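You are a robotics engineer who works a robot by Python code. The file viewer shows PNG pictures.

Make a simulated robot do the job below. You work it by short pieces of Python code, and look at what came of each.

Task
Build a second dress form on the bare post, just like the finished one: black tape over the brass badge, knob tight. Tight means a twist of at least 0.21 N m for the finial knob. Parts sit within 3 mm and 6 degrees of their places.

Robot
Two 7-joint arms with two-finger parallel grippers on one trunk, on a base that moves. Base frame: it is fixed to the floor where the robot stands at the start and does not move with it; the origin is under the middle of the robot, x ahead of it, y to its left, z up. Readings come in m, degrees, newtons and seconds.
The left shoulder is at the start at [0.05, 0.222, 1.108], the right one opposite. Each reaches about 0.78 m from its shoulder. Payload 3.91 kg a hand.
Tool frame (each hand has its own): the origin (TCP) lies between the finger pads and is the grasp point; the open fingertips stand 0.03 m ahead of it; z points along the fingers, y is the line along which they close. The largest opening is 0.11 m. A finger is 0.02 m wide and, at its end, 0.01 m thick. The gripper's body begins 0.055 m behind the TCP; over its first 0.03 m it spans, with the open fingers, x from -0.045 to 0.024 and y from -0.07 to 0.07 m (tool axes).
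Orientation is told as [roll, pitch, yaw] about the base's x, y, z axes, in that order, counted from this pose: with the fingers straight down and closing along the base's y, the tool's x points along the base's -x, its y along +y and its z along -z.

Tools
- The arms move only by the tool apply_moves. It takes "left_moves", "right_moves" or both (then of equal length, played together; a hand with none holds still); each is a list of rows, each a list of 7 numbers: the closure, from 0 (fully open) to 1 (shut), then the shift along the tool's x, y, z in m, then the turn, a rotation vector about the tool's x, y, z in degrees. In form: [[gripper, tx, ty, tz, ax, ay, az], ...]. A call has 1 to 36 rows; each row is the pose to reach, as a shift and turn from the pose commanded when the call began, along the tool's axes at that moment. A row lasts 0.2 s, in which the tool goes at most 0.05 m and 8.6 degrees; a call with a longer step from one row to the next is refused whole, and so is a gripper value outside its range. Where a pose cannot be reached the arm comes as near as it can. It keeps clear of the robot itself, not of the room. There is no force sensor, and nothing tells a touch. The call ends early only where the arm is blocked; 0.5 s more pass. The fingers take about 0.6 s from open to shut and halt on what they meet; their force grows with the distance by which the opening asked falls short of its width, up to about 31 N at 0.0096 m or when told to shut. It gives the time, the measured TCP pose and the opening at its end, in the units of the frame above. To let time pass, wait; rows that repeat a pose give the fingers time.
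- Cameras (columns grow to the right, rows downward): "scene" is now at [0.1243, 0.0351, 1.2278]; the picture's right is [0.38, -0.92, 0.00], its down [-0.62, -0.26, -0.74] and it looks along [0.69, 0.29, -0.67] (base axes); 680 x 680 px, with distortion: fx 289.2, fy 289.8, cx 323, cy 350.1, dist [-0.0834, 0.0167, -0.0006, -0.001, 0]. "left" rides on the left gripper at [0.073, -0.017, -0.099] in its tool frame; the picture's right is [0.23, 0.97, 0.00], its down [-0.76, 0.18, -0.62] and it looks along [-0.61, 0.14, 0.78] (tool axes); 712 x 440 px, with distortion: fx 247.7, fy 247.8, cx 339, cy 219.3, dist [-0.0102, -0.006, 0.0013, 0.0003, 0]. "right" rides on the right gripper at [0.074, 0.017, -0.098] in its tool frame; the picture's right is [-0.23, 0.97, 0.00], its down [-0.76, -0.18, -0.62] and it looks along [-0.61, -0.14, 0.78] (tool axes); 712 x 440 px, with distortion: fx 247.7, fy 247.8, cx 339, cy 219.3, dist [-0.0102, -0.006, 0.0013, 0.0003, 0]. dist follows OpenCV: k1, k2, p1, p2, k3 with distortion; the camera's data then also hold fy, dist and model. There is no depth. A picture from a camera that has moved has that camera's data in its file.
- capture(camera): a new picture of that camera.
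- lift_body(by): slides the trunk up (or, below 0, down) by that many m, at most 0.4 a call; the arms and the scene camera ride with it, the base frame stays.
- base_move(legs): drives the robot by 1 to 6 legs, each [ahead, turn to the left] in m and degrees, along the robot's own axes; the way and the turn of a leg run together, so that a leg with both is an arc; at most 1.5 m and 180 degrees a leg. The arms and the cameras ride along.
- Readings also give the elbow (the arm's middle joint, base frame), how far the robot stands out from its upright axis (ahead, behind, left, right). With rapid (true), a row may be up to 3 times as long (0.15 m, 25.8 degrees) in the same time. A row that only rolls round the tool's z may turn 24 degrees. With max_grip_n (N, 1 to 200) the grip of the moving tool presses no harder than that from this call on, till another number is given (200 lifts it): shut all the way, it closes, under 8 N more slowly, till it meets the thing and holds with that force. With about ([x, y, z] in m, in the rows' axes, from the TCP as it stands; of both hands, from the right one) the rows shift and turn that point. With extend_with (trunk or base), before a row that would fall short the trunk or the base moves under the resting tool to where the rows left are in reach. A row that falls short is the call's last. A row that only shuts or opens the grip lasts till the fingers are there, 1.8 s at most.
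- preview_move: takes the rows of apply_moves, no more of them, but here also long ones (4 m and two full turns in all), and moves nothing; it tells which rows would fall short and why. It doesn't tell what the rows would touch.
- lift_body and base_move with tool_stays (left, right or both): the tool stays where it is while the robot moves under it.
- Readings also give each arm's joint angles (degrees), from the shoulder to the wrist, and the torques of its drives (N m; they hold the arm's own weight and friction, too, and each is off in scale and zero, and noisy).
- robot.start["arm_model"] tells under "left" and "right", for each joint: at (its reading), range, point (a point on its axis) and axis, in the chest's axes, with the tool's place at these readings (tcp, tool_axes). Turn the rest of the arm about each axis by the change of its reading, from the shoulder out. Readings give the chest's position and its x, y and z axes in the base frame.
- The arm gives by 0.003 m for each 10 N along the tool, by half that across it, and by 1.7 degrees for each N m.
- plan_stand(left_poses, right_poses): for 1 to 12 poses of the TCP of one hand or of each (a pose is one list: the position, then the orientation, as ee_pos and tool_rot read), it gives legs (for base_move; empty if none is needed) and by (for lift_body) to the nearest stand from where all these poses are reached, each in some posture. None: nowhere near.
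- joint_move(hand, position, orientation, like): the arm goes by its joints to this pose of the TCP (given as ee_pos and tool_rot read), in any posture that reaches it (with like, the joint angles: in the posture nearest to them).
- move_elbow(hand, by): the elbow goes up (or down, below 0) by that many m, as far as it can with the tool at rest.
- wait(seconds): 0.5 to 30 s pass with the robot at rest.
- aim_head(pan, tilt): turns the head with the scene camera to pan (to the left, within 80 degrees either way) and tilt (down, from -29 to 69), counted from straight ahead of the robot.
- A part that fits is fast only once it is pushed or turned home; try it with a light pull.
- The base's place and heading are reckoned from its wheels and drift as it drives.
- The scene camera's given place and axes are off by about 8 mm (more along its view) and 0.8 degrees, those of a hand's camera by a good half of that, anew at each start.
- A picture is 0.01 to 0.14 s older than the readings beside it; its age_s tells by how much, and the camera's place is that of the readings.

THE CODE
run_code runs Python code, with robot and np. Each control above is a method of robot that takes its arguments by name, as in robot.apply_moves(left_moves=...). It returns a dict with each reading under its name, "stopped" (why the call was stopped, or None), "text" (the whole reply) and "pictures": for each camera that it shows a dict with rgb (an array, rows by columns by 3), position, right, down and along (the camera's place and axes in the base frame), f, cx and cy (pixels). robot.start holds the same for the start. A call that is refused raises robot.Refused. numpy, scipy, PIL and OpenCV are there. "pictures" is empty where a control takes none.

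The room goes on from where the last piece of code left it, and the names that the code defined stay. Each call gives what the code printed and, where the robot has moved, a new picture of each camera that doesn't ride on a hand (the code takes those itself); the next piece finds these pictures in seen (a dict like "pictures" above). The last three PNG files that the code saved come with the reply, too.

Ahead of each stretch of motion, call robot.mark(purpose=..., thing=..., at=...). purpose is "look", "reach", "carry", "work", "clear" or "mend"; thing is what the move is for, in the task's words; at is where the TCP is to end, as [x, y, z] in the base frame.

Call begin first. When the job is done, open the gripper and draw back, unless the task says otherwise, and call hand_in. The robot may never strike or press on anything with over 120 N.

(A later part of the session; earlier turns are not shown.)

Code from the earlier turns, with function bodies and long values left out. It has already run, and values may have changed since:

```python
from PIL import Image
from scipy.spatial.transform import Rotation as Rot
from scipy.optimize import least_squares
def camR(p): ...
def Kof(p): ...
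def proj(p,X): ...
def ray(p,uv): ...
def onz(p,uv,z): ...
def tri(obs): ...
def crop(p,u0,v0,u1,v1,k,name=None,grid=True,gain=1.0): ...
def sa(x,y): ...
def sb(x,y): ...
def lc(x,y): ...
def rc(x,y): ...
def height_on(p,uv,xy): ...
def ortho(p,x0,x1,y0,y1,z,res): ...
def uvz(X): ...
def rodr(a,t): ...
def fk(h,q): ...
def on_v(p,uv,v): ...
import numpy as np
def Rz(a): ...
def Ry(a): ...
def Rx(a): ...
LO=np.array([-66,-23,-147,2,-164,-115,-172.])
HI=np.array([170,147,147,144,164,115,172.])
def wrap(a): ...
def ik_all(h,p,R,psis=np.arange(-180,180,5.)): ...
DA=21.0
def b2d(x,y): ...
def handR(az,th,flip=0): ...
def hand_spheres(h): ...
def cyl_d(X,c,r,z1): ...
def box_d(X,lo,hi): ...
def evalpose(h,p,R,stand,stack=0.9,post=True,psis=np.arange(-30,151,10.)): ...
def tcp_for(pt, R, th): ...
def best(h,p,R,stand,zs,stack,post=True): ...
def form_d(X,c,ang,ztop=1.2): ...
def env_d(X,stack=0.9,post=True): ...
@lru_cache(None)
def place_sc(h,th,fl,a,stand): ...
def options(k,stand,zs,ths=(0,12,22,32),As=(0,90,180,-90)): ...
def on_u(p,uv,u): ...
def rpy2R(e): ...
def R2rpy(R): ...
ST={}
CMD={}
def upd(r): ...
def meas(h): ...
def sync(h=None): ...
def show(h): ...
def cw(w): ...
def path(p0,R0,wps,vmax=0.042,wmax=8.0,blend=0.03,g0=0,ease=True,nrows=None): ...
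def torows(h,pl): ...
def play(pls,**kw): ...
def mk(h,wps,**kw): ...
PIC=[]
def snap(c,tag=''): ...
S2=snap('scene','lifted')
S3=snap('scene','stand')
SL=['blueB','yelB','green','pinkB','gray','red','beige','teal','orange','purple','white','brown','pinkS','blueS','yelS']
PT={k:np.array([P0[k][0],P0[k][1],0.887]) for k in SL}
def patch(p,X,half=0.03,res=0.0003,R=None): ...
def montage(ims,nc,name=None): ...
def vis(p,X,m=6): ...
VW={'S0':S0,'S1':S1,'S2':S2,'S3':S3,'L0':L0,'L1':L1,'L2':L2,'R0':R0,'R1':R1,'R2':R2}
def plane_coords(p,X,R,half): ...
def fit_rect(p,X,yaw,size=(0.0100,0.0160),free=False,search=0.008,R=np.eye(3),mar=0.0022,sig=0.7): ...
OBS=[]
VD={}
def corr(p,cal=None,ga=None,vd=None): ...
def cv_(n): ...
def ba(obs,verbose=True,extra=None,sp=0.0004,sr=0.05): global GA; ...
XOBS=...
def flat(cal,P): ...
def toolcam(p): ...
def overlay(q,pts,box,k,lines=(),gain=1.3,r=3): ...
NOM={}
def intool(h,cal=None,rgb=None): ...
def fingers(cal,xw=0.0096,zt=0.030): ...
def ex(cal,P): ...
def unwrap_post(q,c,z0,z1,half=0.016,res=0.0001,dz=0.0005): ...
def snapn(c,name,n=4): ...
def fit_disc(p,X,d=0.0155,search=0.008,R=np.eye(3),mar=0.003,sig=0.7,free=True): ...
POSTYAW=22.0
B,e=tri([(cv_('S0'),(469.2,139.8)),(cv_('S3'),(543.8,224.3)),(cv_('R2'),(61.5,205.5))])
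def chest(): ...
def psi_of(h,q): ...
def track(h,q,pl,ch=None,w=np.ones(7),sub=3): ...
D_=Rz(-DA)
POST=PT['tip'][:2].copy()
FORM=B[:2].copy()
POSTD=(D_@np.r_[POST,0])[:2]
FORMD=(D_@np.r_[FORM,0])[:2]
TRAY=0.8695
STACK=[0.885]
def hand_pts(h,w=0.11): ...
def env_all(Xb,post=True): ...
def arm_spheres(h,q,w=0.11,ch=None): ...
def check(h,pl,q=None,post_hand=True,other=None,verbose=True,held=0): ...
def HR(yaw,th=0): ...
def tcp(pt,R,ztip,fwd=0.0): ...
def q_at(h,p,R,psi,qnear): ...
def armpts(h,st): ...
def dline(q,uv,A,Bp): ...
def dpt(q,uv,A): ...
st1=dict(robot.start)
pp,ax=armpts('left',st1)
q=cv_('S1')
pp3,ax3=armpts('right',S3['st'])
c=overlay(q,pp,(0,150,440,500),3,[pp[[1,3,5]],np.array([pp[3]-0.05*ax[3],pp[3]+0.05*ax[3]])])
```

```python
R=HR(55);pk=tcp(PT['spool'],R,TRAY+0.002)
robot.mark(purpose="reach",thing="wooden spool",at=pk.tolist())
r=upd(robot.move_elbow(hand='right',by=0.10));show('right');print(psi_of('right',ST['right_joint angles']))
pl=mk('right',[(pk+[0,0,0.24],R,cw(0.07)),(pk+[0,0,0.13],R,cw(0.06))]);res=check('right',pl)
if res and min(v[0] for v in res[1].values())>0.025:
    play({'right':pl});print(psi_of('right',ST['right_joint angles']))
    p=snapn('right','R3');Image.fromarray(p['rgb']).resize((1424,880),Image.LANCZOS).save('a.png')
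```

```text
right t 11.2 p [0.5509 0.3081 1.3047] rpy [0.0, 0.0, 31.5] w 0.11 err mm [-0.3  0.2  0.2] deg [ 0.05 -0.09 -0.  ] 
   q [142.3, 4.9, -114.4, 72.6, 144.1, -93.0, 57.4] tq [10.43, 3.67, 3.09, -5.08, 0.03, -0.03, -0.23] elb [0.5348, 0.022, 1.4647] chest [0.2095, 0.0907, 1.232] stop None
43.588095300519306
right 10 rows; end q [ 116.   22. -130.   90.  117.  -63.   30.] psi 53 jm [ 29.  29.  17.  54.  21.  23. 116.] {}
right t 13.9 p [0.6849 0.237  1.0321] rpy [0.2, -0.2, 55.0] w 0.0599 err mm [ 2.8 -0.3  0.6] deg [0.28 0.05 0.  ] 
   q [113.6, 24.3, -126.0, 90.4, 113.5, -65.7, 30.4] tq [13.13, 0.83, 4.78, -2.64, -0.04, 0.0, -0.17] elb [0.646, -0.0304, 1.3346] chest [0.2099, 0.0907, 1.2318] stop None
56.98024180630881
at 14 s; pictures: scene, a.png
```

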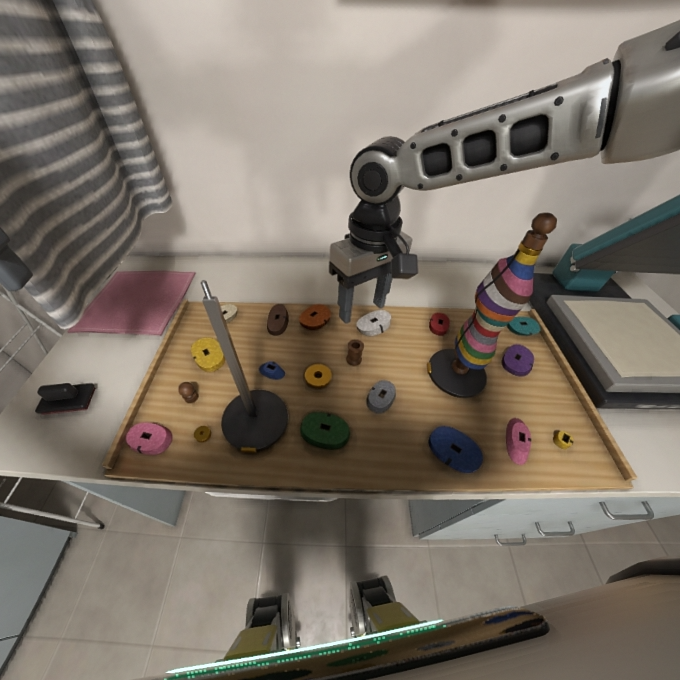

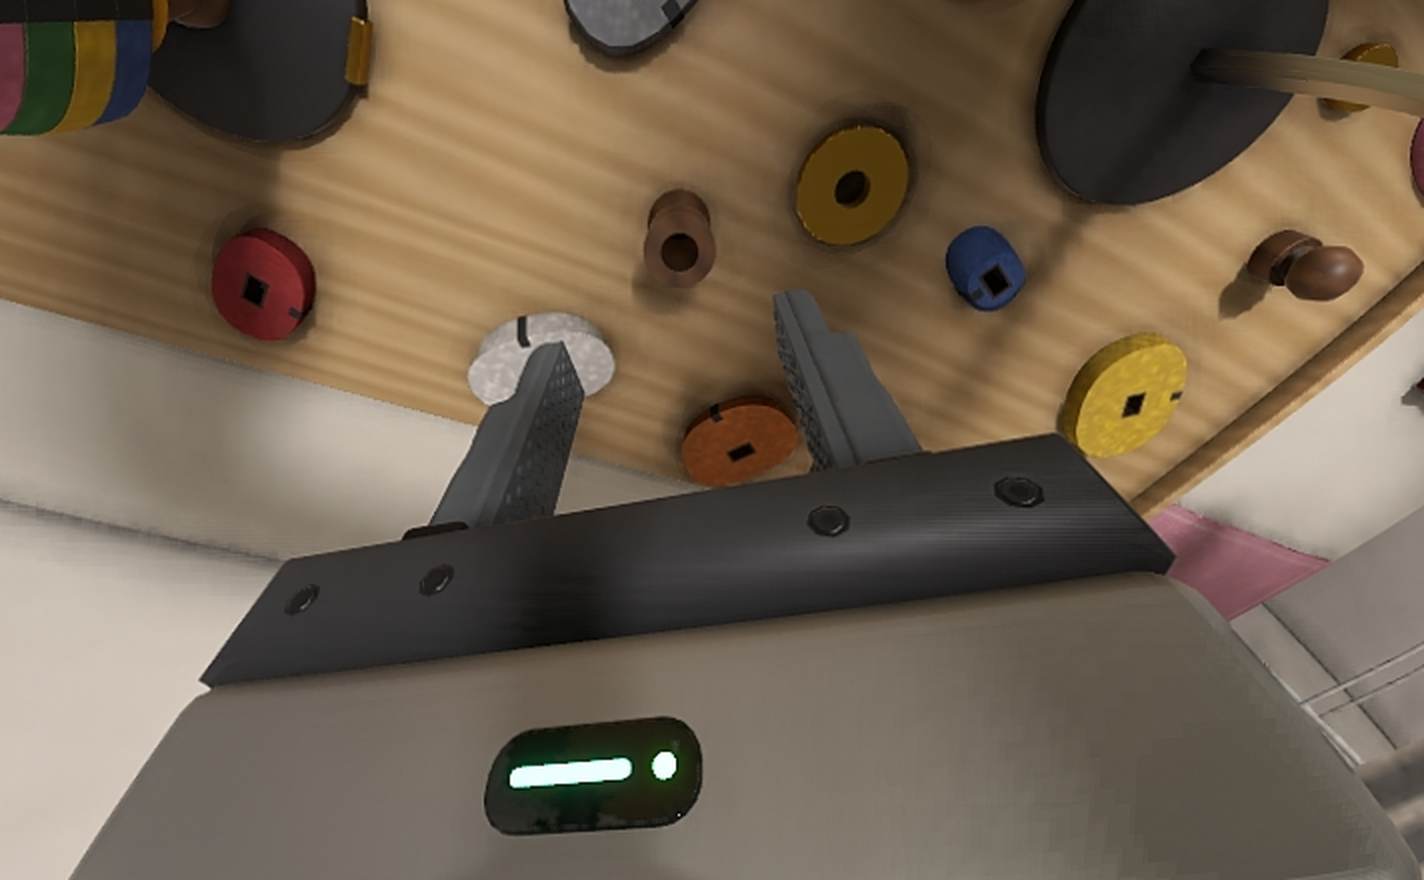

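```python
YAW={k:float(np.median([o[3] for o in OBS if o[1]==k])) for k in SL};YAW['red']+=180;print(YAW)
def add_view(n,ks,search=0.004,verbose=True):
    q=cv_(n)
    for k in ks:
        if not vis(q,PT[k]): continue
        if k in SL:
            X,yaw,sz,con,rms=fit_rect(q,PT[k],YAW[k],size=(0.0096,0.0165),search=search)
        else:
            X,sz,con,rms=fit_disc(q,PT[k],search=search);yaw=0
        if verbose: print(n,k,((X-PT[k])*1e3).round(1),round(yaw,1),np.round(sz,4),round(con),round(rms,2))
        if rms<0.25 and con>15: OBS.append((n,k,proj(q,X)[0],yaw))
add_view('R3',['red','orange','blueS','yelB','washer','spool'])
s=ba(OBS+XOBS,1,ex);print(PT['spool'],PT['tip'],VD['R3'])
q=cv_('R3')
montage([np.ascontiguousarray((255*(patch(q,PT[k],0.02,0.0001,Rz(YAW.get(k,0)))/255.)**0.6).astype(np.uint8)) for k in ['red','orange','blueS','yelB','washer','spool']],3,'a.png')
pl=mk('right',[(pk,R,cw(0.06))]);check('right',pl)
```

```text
{'blueB': 164.21210538445814, 'yelB': 149.40247854892417, 'green': 7.639151784861129, 'pinkB': -168.24659281855992, 'gray': 79.35221236620258, 'red': 94.68210367704295, 'beige': 70.19751097613684, 'teal': -143.40712137979511, 'orange': -103.43546578951332, 'purple': -109.43243296893534, 'white': -122.4068635394494, 'brown': -68.4942552946204, 'pinkS': -89.35026856050399, 'blueS': -1.0163018032561268, 'yelS': -110.23887562901652}
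R3 red [1.1 1.3 0. ] 92.6 [0.0096 0.0165] 75 0.08
R3 orange [0.6 1.  0. ] -105.9 [0.0096 0.0165] 87 0.03
R3 blueS [0.4 0.6 0. ] -1.7 [0.0096 0.0165] 77 0.07
R3 yelB [ 0.3 -0.2  0. ] 149.5 [0.0096 0.0165] 171 0.05
R3 washer [1.4 0.5 0. ] 0 0.0159 69 0.09
R3 spool [0.5 1.6 0. ] 0 0.0165 54 0.13
scene rot [-0.19  0.31 -0.24] t mm [-6.4 -1.1  6.5] +- [0.06 0.06 0.05] [0.5 0.5 0.5]
left rot [ 0.23 -0.24  0.12] t mm [2.5 3.9 5.8] +- [0.07 0.06 0.06] [0.3 0.3 0.5]
right rot [-0.34 -0.04 -0.03] t mm [ 2.8  4.5 -0.7] +- [0.08 0.06 0.06] [0.3 0.3 0.5]
A [-0.02 -0.01  0.18] [-2.8 -1.9 -0.8]
{'L0': 0.07, 'L1': 0.09, 'L2': 0.06, 'R0': 0.07, 'R1': 0.05, 'R2': 0.08, 'R3': 0.09, 'S0': 0.07, 'S1': 0.07, 'S2': 0.04, 'S3': 0.08}
[0.6824 0.2383 0.9153] [0.4875 0.3523 1.1625] [ 0.0003  0.0003 -0.0007 -0.     -0.0004  0.0001]
right 5 rows; end q [  99.   19. -132.   84.  106.  -52.   33.] psi 53 jm [ 58.  42.  15.  54.  52.  50. 139.] {'form/arm': (19, 4)}
at 14 s; pictures: a.png
```

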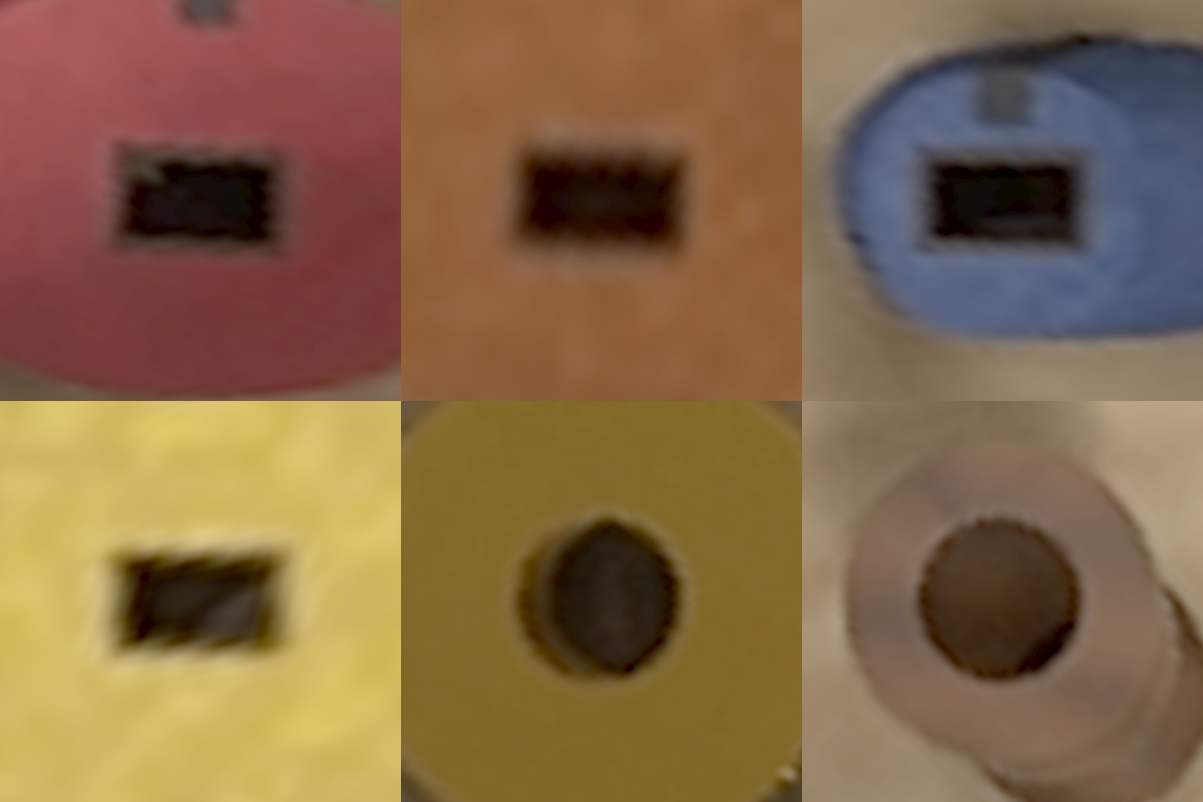

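```python
def renom():
    for h in ['left','right']:
        ts=[];Rs=[]
        for p in PIC:
            if p['cam']==h:
                t,R=toolcam(p);st=p['st'];tf,Rf,_,_=fk(h,np.array(st[h+'_joint angles']));C=np.array(st['chest axes']).T;tf=C@tf+np.array(st['chest position']);Rf=C@Rf
                ts+= [R.T@(p['position']-t),Rf.T@(p['position']-tf)];Rs+=[R.T@camR(p),Rf.T@camR(p)]
        NOM[h]=(np.mean(ts,0),Rot.from_matrix(Rs).mean().as_matrix())
def est(h,n=None,verbose=False):
    """best estimate of the TCP pose: reading, joint model and (if given) adjusted camera view"""
    st=ST if n is None else VW[n]['st'];t,R=np.array(st[h+'_ee_pos']),rpy2R(st[h+'_tool_rot'])
    tf,Rf,_,_=fk(h,np.array(st[h+'_joint angles']));C=np.array(st['chest axes']).T;tf=C@tf+np.array(st['chest position']);Rf=C@Rf
    T=[t,tf];Rs=[R,Rf];w=[1,1]
    if n is not None:
        q=cv_(n);it=intool(h);Rc=camR(q)@camR(it).T;T.append(q['position']-Rc@it['position']);Rs.append(Rc);w.append(4)
    if verbose: print('est',np.array(T))
    return np.average(T,0,w),Rot.from_matrix(Rs).mean(w).as_matrix()
renom();print(NOM['right'][0],NOM['left'][0]);s=ba(OBS+XOBS,0,ex)
e,Re=est('right','R3',True);print(R2rpy(Re))
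def rel(h,e,Re,p,R):
    """commanded pose that brings the estimated pose to (p,R)"""
    return CMD[h][0]+(p-e),R@Re.T@CMD[h][1]
pk=tcp(PT['spool'],R,TRAY+0.003);pc,Rc=rel('right',e,Re,pk,R);print(pc,R2rpy(Rc))
play({'right':mk('right',[(pc,Rc,cw(0.055))],vmax=0.035)});print(psi_of('right',ST['right_joint angles']))
p=snapn('right','R4');sc=snap('scene')
Image.fromarray(p['rgb']).resize((1424,880),Image.LANCZOS).save('a.png')
```

```text
[ 0.0723  0.0167 -0.0983] [ 0.0743 -0.0177 -0.0993]
est [[0.6849 0.237  1.0321]
 [0.6843 0.2356 1.0321]
 [0.6839 0.2357 1.0326]]
[ 0.1709 -0.1557 55.0848]
[0.6807 0.2394 0.9015] [-0.1711  0.1554 54.9147]
right t 15.6 p [0.6812 0.2383 0.9017] rpy [-0.3, -0.2, 55.2] w 0.0563 err mm [ 0.5 -1.1  0.2] deg [ 0.22 -0.31  0.29] 
   q [94.3, 22.4, -124.3, 84.4, 97.8, -58.1, 35.0] tq [14.08, 1.41, 4.6, -1.1, -0.11, 0.05, -0.14] elb [0.6595, -0.0066, 1.2403] chest [0.2099, 0.0908, 1.2325] stop None
61.843282556330074
at 16 s; pictures: scene, a.png
```

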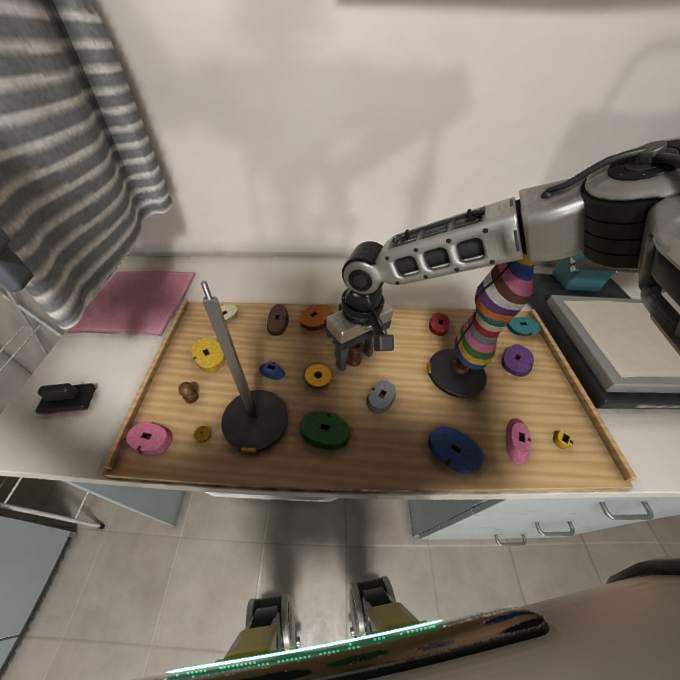

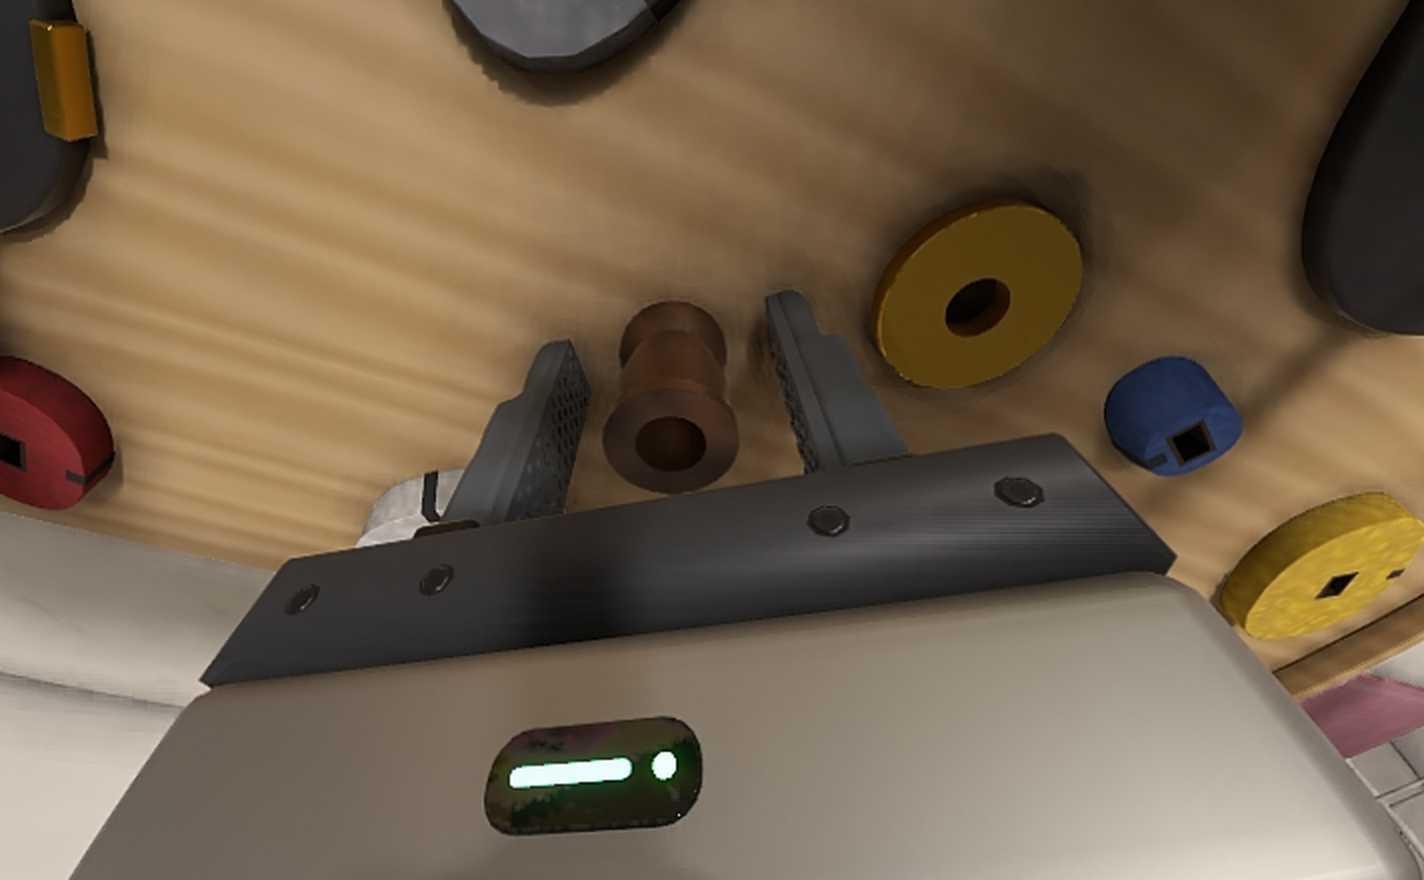

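```python
add_view('R4',['blueS','yelB','spool']);s=ba(OBS+XOBS,1,ex);print(PT['spool'],PT['tip'])
e,Re=est('right','R4',True);print('spool in tool',Re.T@(PT['spool']-e),R2rpy(Re))
def grip(h,g,n=None,rows=1):
    kw={} if n is None else {'max_grip_n':n}
    return play({h:[(CMD[h][0],CMD[h][1],g)]*rows},**kw)
grip('right',1.0,8)
p=snapn('right','R5')
it=intool('right',rgb=p['rgb']);print(fit_disc(it,Re.T@(PT['spool']-e),search=0.003,R=Re.T))
Image.fromarray(p['rgb'][100:300,230:450]).resize((880,800),Image.LANCZOS).save('a.png')
```

```text
R4 blueS [-0.2  0.5  0. ] -2.4 [0.0096 0.0165] 75 0.14
R4 yelB [-0.5  0.7  0. ] 149.5 [0.0096 0.0165] 179 0.08
R4 spool [0.2 0.4 0. ] 0 0.0168 25 0.22
scene rot [-0.19  0.31 -0.24] t mm [-6.1 -1.   6.4] +- [0.05 0.06 0.05] [0.5 0.5 0.5]
left rot [ 0.22 -0.25  0.12] t mm [2.2 3.6 5.7] +- [0.07 0.06 0.06] [0.3 0.3 0.5]
right rot [-0.34 -0.04 -0.02] t mm [ 2.3  4.5 -0.5] +- [0.06 0.06 0.06] [0.3 0.3 0.5]
A [-0.02 -0.02  0.19] [-2.5 -1.8 -0.8]
{'L0': 0.08, 'L1': 0.09, 'L2': 0.07, 'R0': 0.07, 'R1': 0.05, 'R2': 0.09, 'R3': 0.08, 'R4': 0.04, 'S0': 0.07, 'S1': 0.08, 'S2': 0.04, 'S3': 0.08}
[0.6826 0.2381 0.9152] [0.4877 0.352  1.1624]
est [[0.6812 0.2383 0.9017]
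 [0.6814 0.2363 0.9025]
 [0.6811 0.2363 0.9027]]
spool in tool [-0.0021 -0.0004 -0.0127] [-0.3348 -0.198  55.0761]
right t 18.1 p [0.6811 0.2383 0.9017] rpy [-0.3, -0.2, 55.2] w 0.0287 err mm [ 0.4 -1.1  0.2] deg [ 0.22 -0.31  0.29] 
   q [94.3, 22.4, -124.3, 84.4, 97.8, -58.0, 35.0] tq [13.56, 1.04, 4.82, -1.25, -0.02, -0.01, -0.18] elb [0.6595, -0.0066, 1.2403] chest [0.2099, 0.0907, 1.2325] stop None
(array([-0.0024,  0.0002, -0.0127]), np.float64(0.01696058080956682), np.float64(13.82064344030005), np.float64(0.4873690748015035))
at 18 s; pictures: scene, a.png
```

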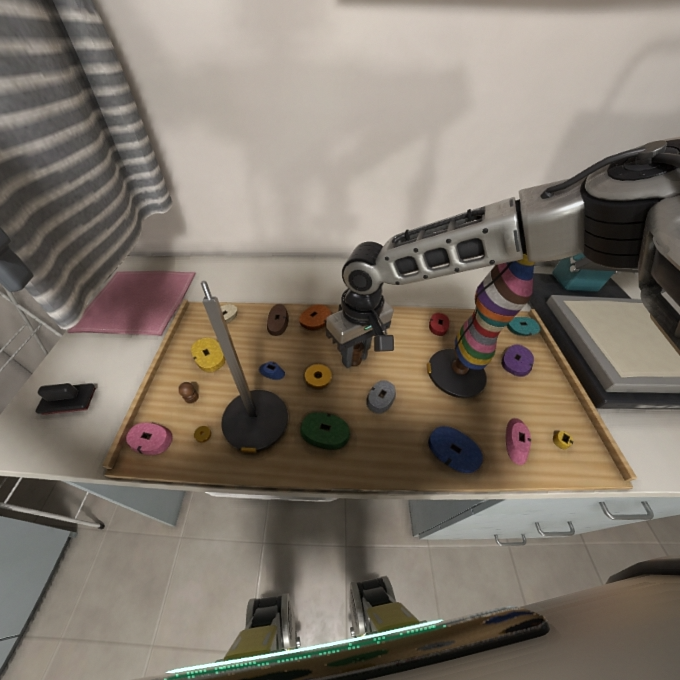

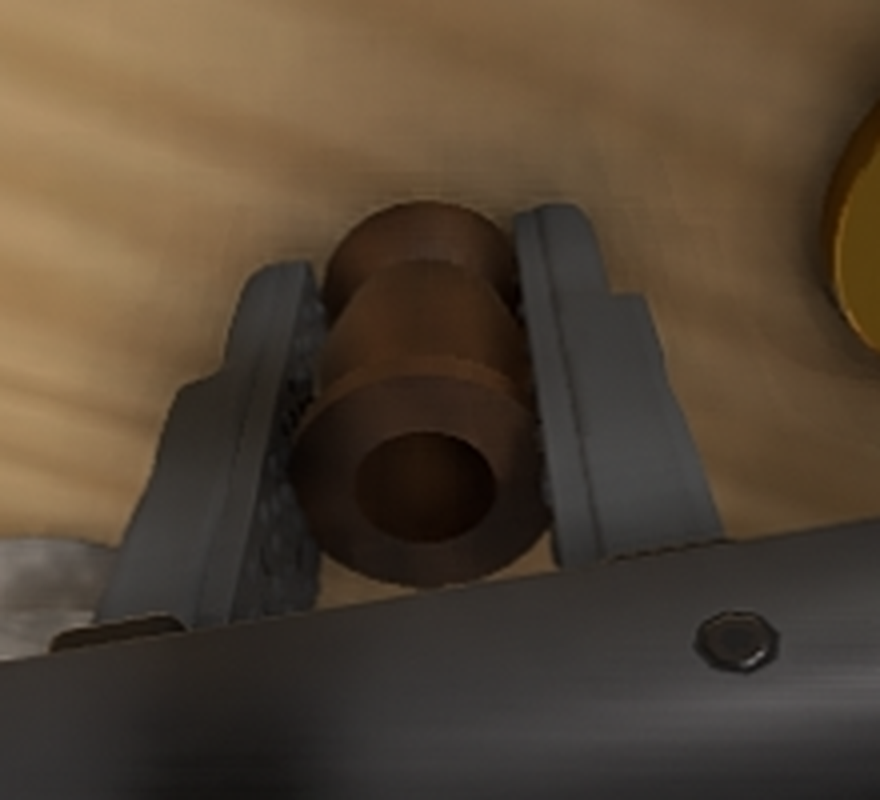

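```python
POST=PT['tip'][:2].copy();TIP=1.1654
hole=np.array([-0.0023,0.0,0.0323]);R=HR(45)
def over(hole,R,z): return np.r_[POST,z]-R@hole
tg=over(hole,R,TIP+0.04);p0=CMD['right'][0]
pl=mk('right',[(p0+[0,0,0.12],None,1),(np.r_[(tg[:2]*0.4+p0[:2]*0.6),1.20],HR(50),1),(tg,R,1)],blend=0.05)
res=check('right',pl,held=0.016)
robot.mark(purpose="carry",thing="wooden spool onto the post",at=over(hole,R,1.095).tolist())
play({'right':pl});print(psi_of('right',ST['right_joint angles']))
p=snapn('right','R6');l=snapn('left','L3');sc=snapn('scene','S4')
Image.fromarray(np.vstack([p['rgb'],l['rgb']])).resize((1424,1760),Image.LANCZOS).save('a.png')
```

```text
right 13 rows; end q [ 130.   -1. -101.   78.  132.  -89.   61.] psi 55 jm [ 40.  22.  23.  52.  32.  26. 111.] {'form/arm': (10, 0), 'post/hand': (40, 10), 'other': (41, 12)}
right t 21.1 p [0.484  0.351  1.2351] rpy [-0.2, 0.0, 45.1] w 0.0287 err mm [-2.1  0.6 -2.6] deg [-0.14 -0.14  0.1 ] 
   q [129.2, -1.1, -100.3, 78.5, 130.4, -89.0, 61.8] tq [11.07, 5.07, 4.46, -3.89, -0.03, 0.04, -0.2] elb [0.5532, 0.0709, 1.4207] chest [0.2096, 0.0925, 1.2348] stop None
56.08802458430616
at 21 s; pictures: scene, a.png
```

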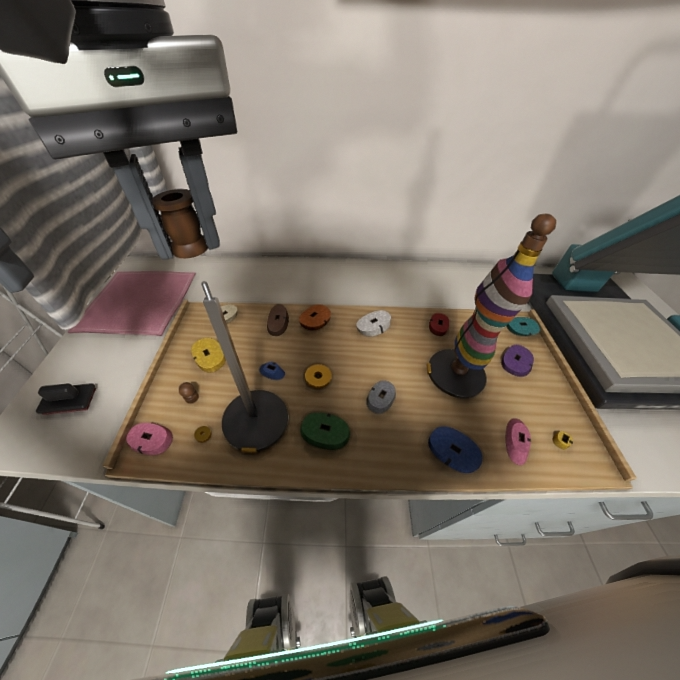

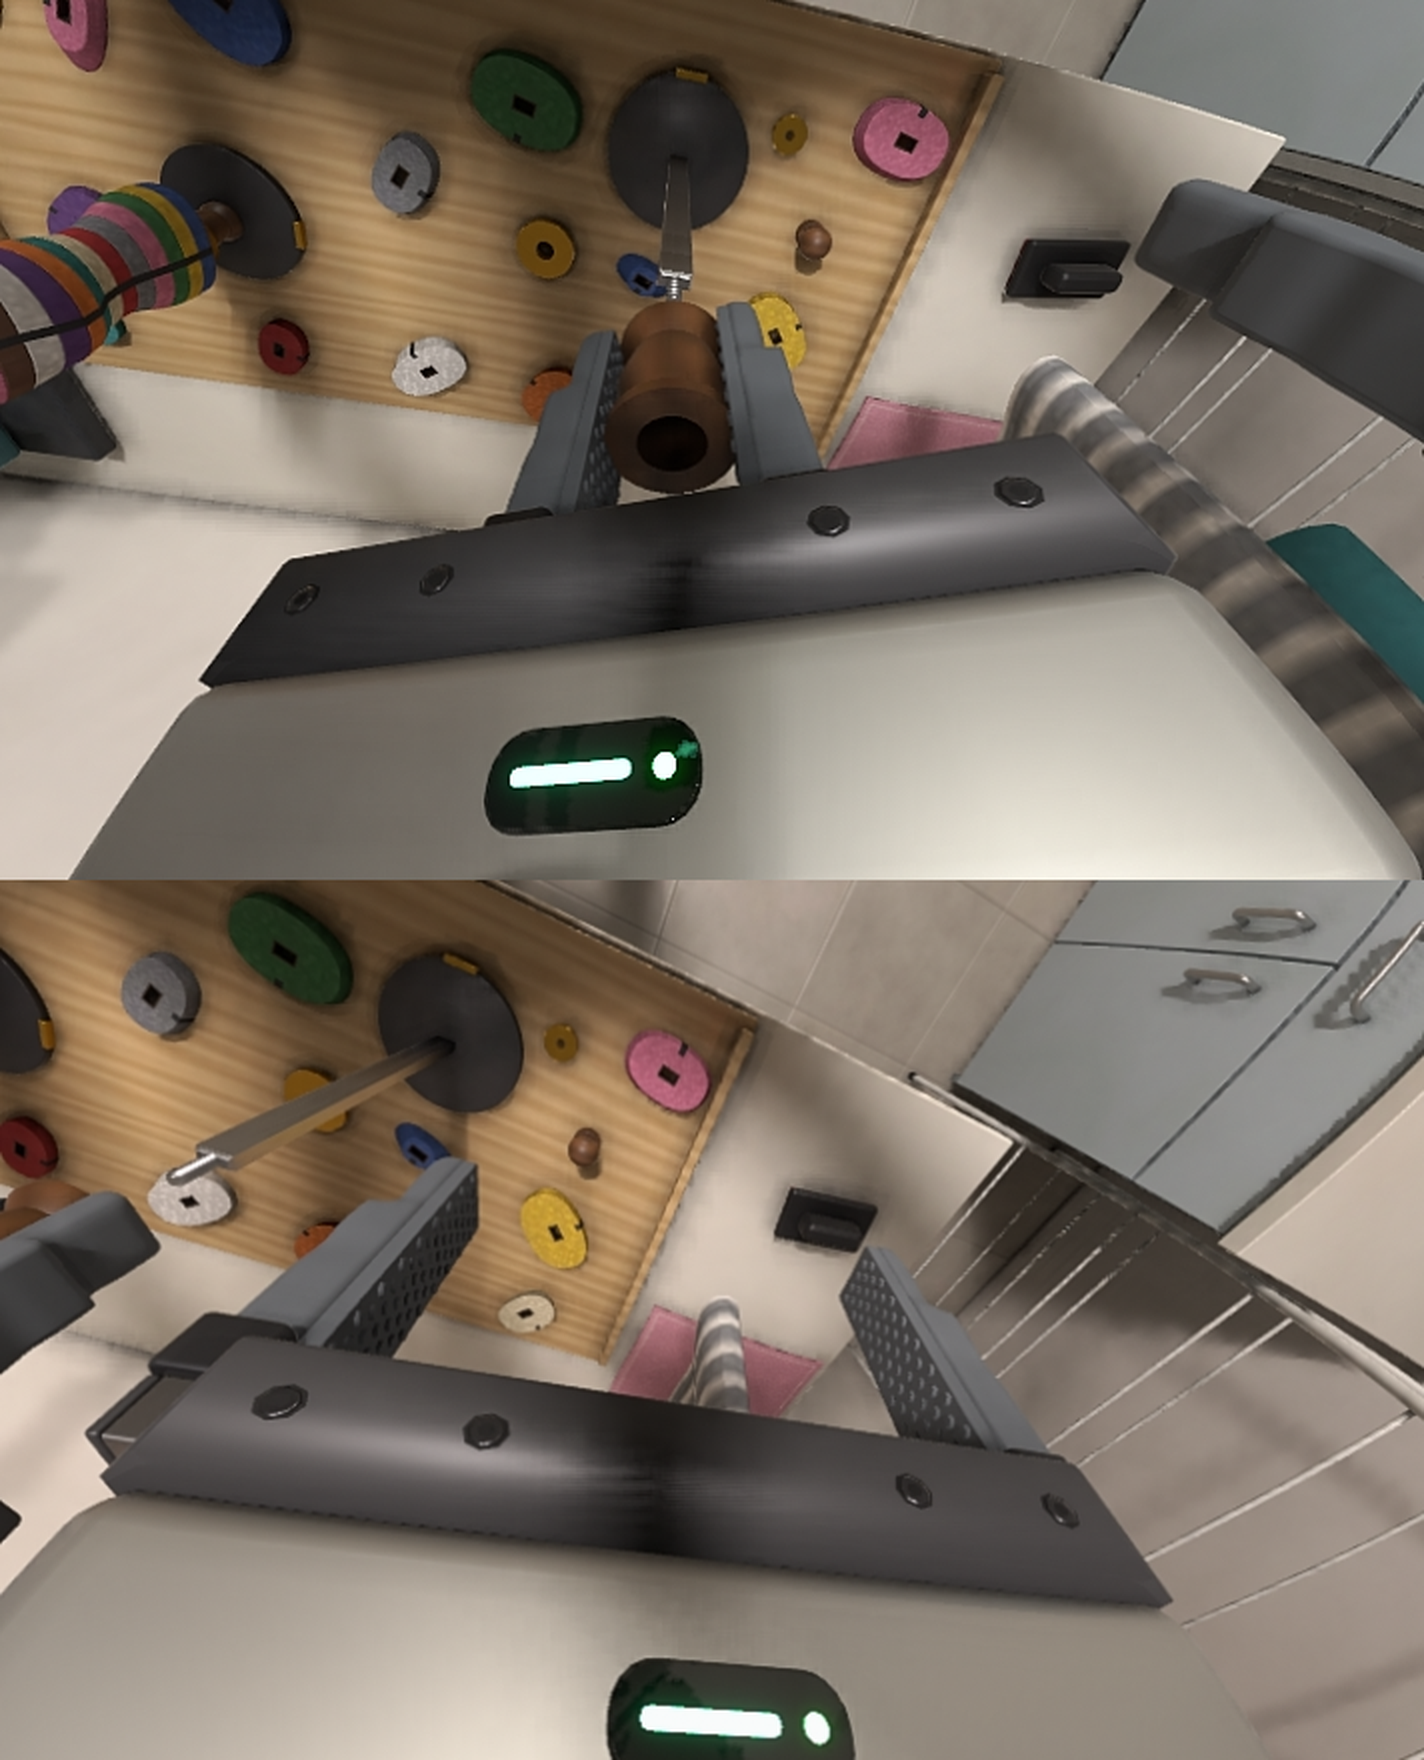

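```python
add_view('R6',['green','gray','red','white','pinkB','yelB','washer'],verbose=False)
add_view('L3',['green','gray','red','white','pinkB','yelB','beige','blueS'],verbose=False)
add_view('S4',[k for k in SL if k!='beige']+['washer'],verbose=False)
s=ba(OBS+XOBS,1,ex);print(PT['tip'])
def post_lines(c=None,yaw=None,a=0.0068,b=0.0036,zt=1.1400,zs=1.1425):
    c=POST if c is None else c;Rp=Rz(POSTYAW if yaw is None else yaw);C=np.array([[b,a,0],[b,-a,0],[-b,-a,0],[-b,a,0],[b,a,0]])@Rp.T+np.r_[c,0]
    L=[C+[0,0,zt]]+[np.array([x+[0,0,zt],x+[0,0,1.05],x+[0,0,0.885]]) for x in C[:4]]
    t=np.linspace(0,2*np.pi,25);L+=[np.c_[c[0]+0.003*np.cos(t),c[1]+0.003*np.sin(t),np.full(25,z)] for z in(zs,PT['tip'][2])]
    return L
def circ(c,r,R=np.eye(3)): t=np.linspace(0,2*np.pi,49);return np.c_[r*np.cos(t),r*np.sin(t),0*t]@R.T+c
POST=PT['tip'][:2].copy()
e,Re=est('right','R6',True);it=intool('right',rgb=VW['R6']['rgb']);X,d,_,_=fit_disc(it,np.array([-0.0023,0,-0.0127]),search=0.002);print(X,d,R2rpy(Re))
top=e+Re@X;bot=e+Re@(X+[0,0,0.045]);print(top,bot,POST)
Ls=post_lines()+[circ(top,0.008,Re),circ(top,0.015,Re),circ(bot,0.015,Re)]
Image.fromarray(overlay(cv_('R6'),[],(295,110,385,250),9,Ls,gain=1.5)).save('a.png')
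Image.fromarray(overlay(cv_('S4'),[],(145,180,235,320),9,Ls)).save('b.png')
Image.fromarray(overlay(cv_('L3'),[],(0,110,140,190),9,Ls)).save('c.png')
```

```text
scene rot [-0.19  0.32 -0.24] t mm [-6.2 -0.9  6.4] +- [0.05 0.06 0.04] [0.5 0.5 0.5]
left rot [ 0.23 -0.25  0.13] t mm [2.2 3.6 5.7] +- [0.06 0.05 0.05] [0.3 0.3 0.4]
right rot [-0.32 -0.06  0.01] t mm [ 2.3  4.5 -0.6] +- [0.06 0.05 0.05] [0.3 0.3 0.5]
A [-0.02 -0.02  0.19] [-2.5 -1.8 -0.7]
{'L0': 0.08, 'L1': 0.1, 'L2': 0.06, 'L3': 0.04, 'R0': 0.07, 'R1': 0.06, 'R2': 0.09, 'R3': 0.09, 'R4': 0.04, 'R6': 0.06, 'S0': 0.07, 'S1': 0.08, 'S2': 0.04, 'S3': 0.07, 'S4': 0.06}
[0.4877 0.3521 1.1625]
est [[0.484  0.351  1.2351]
 [0.4845 0.3516 1.2367]
 [0.484  0.3502 1.2351]]
[-0.0021 -0.     -0.0127] 0.01665252461898488 [-0.2472 -0.0597 45.1013]
[0.4855 0.3521 1.2481] [0.4857 0.3519 1.2031] [0.4877 0.3521]
at 21 s; pictures: a.png, b.png, c.png
```

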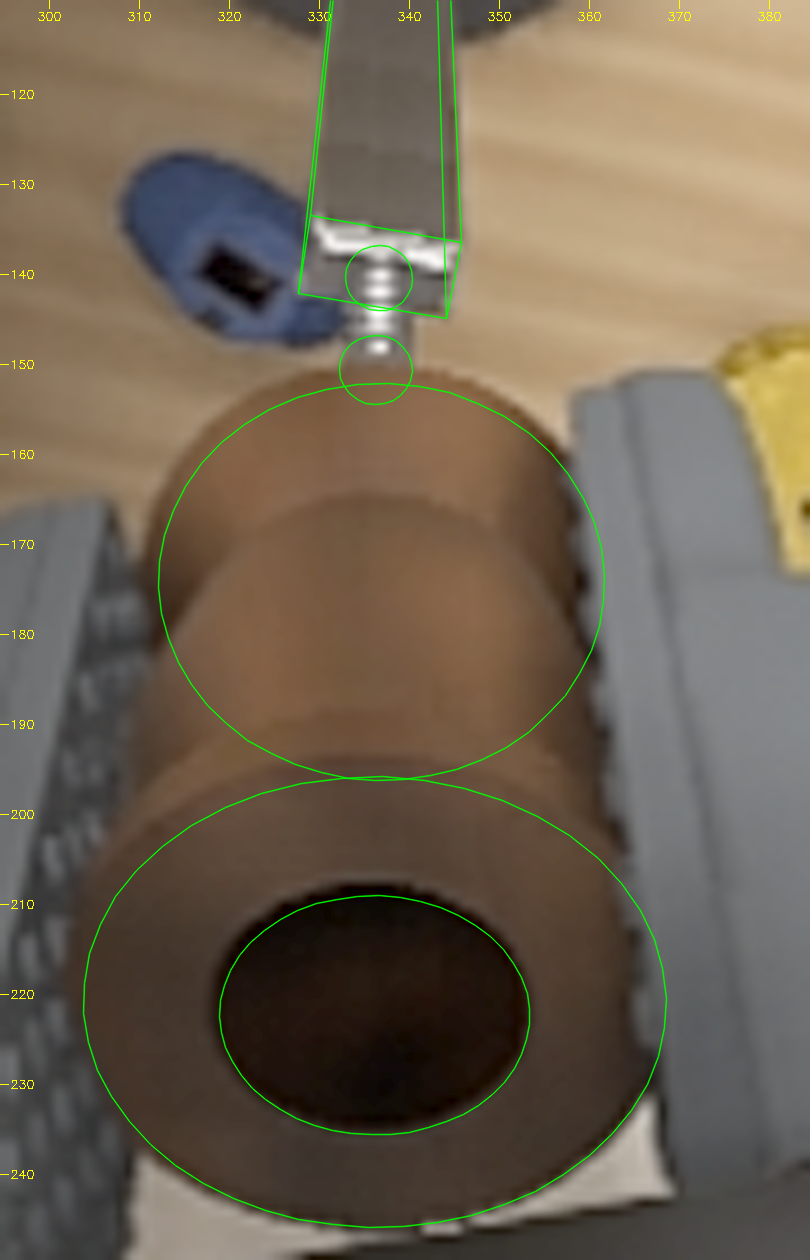

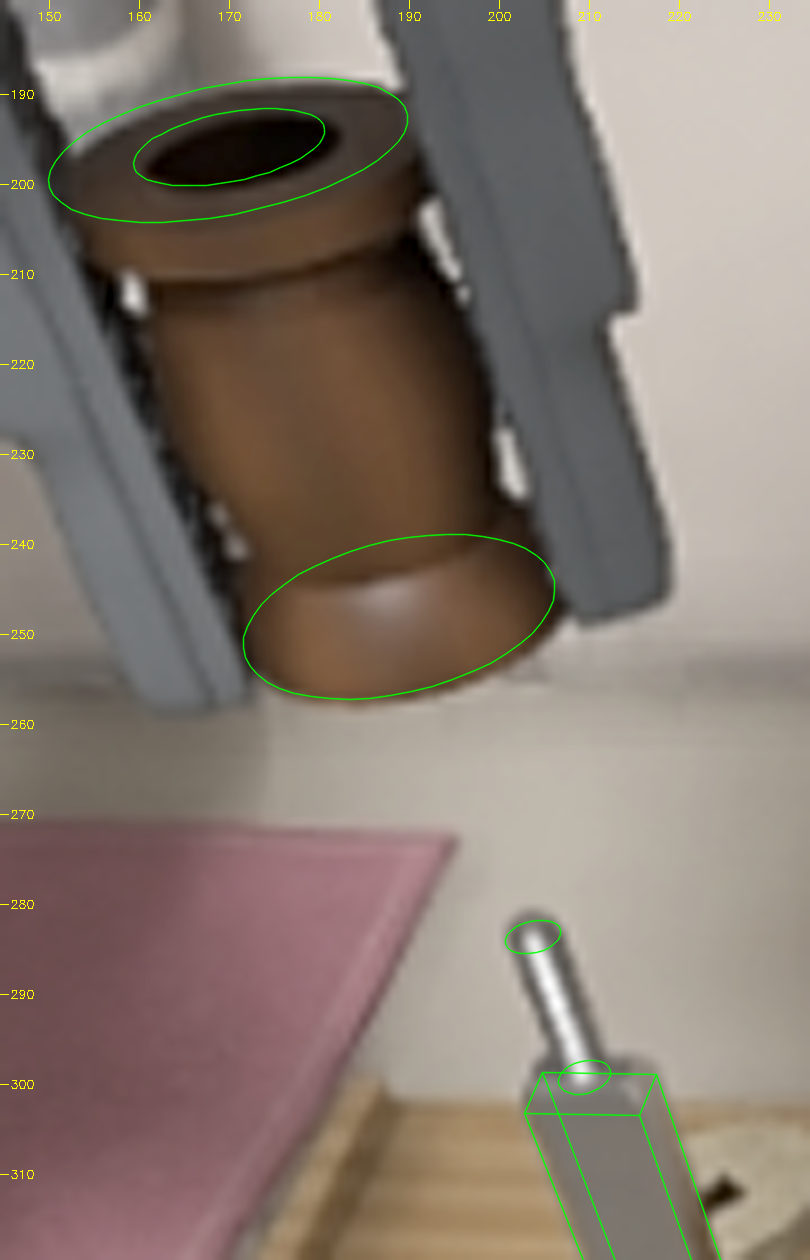

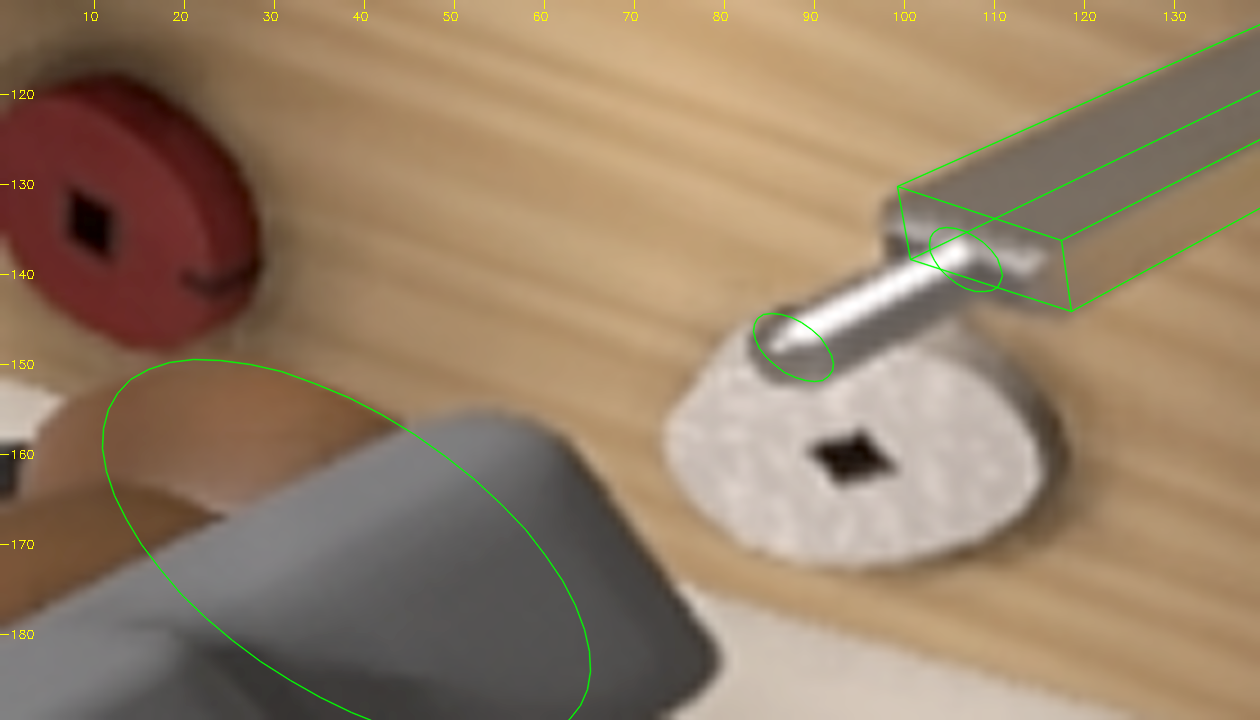

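```python
def campose(n):
    h=VW[n]['cam'];q=cv_(n);it=intool(h);Rc=camR(q)@camR(it).T;return q['position']-Rc@it['position'],Rc
def locate(n,ks,search=0.004,verbose=False):
    """adjust this one view's pose on the parts that still lie on the tray"""
    n0=len(OBS);VD.pop(n,None);add_view(n,ks,search,verbose);ob=OBS[n0:]
    if not ob: VD[n]=np.zeros(6);print(n,'no marks');return
    P=np.array([PT[o[1]] for o in ob]);uv=np.array([o[2] for o in ob]);d=np.radians(1)
    f=lambda x:np.r_[((proj(corr(VW[n],None,None,x),P)-uv)/0.15).ravel(),x/np.r_[[.05*d]*3,[.0004]*3]]
    s=least_squares(f,np.zeros(6),loss='soft_l1',f_scale=1.5,x_scale=1e-3);VD[n]=s.x
    print(n,len(ob),'marks, rms px',round(float(np.sqrt(np.mean(s.fun[:-6]**2))*.15),2),'shift mm',(s.x[3:]*1e3).round(1))
e,Re=campose('R6');hole=np.array([X[0],X[1],0.0323])
pc,Rc=rel('right',e,Re,over(hole,R,1.149),R)
play({'right':mk('right',[(pc,Rc,1)],vmax=0.02)})
p=snapn('right','R7');l=snapn('left','L4');sc=snapn('scene','S5')
locate('R7',['green','gray','red','pinkB','washer']);locate('L4',['green','gray','red','pinkB','yelB','beige']);locate('S5',['green','gray','red','pinkB','white','blueB','pinkS','orange','purple'])
e,Re=campose('R7');it=intool('right',rgb=VW['R7']['rgb']);X,d,_,_=fit_disc(it,np.array([-0.0023,0,-0.0127]),search=0.002);print(X,d,R2rpy(Re))
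top=e+Re@X;bot=e+Re@(X+[0,0,0.045]);print(top,bot,POST)
Ls=post_lines()+[circ(top,0.008,Re),circ(top,0.015,Re),circ(bot,0.015,Re)]
Image.fromarray(overlay(cv_('R7'),[],(295,110,385,250),9,Ls,gain=1.5)).save('a.png')
Image.fromarray(overlay(cv_('S5'),[],(165,230,255,340),9,Ls)).save('b.png')
Image.fromarray(overlay(cv_('L4'),[],(20,100,160,190),9,Ls)).save('c.png')
```

```text
right t 22.4 p [0.489  0.3502 1.1839] rpy [0.3, -0.2, 45.1] w 0.0287 err mm [ 0.7 -0.6  0. ] deg [ 0.24 -0.18  0.2 ] 
   q [124.6, 0.2, -102.9, 84.9, 125.8, -82.1, 64.6] tq [11.35, 4.48, 4.73, -3.57, -0.03, 0.02, -0.17] elb [0.5678, 0.075, 1.3969] chest [0.2097, 0.0925, 1.2348] stop None
R7 5 marks, rms px 0.08 shift mm [-0.4 -0.4  1.1]
L4 6 marks, rms px 0.06 shift mm [ 0.2 -0.1 -0.2]
S5 9 marks, rms px 0.07 shift mm [ 0.1  0.1 -0.2]
[-0.0021 -0.0001 -0.0127] 0.016556352811188082 [ 0.2773 -0.2977 45.1052]
[0.4896 0.3511 1.196 ] [0.4896 0.3514 1.151 ] [0.4877 0.3521]
at 22 s; pictures: scene, a.png, b.png, c.png
```

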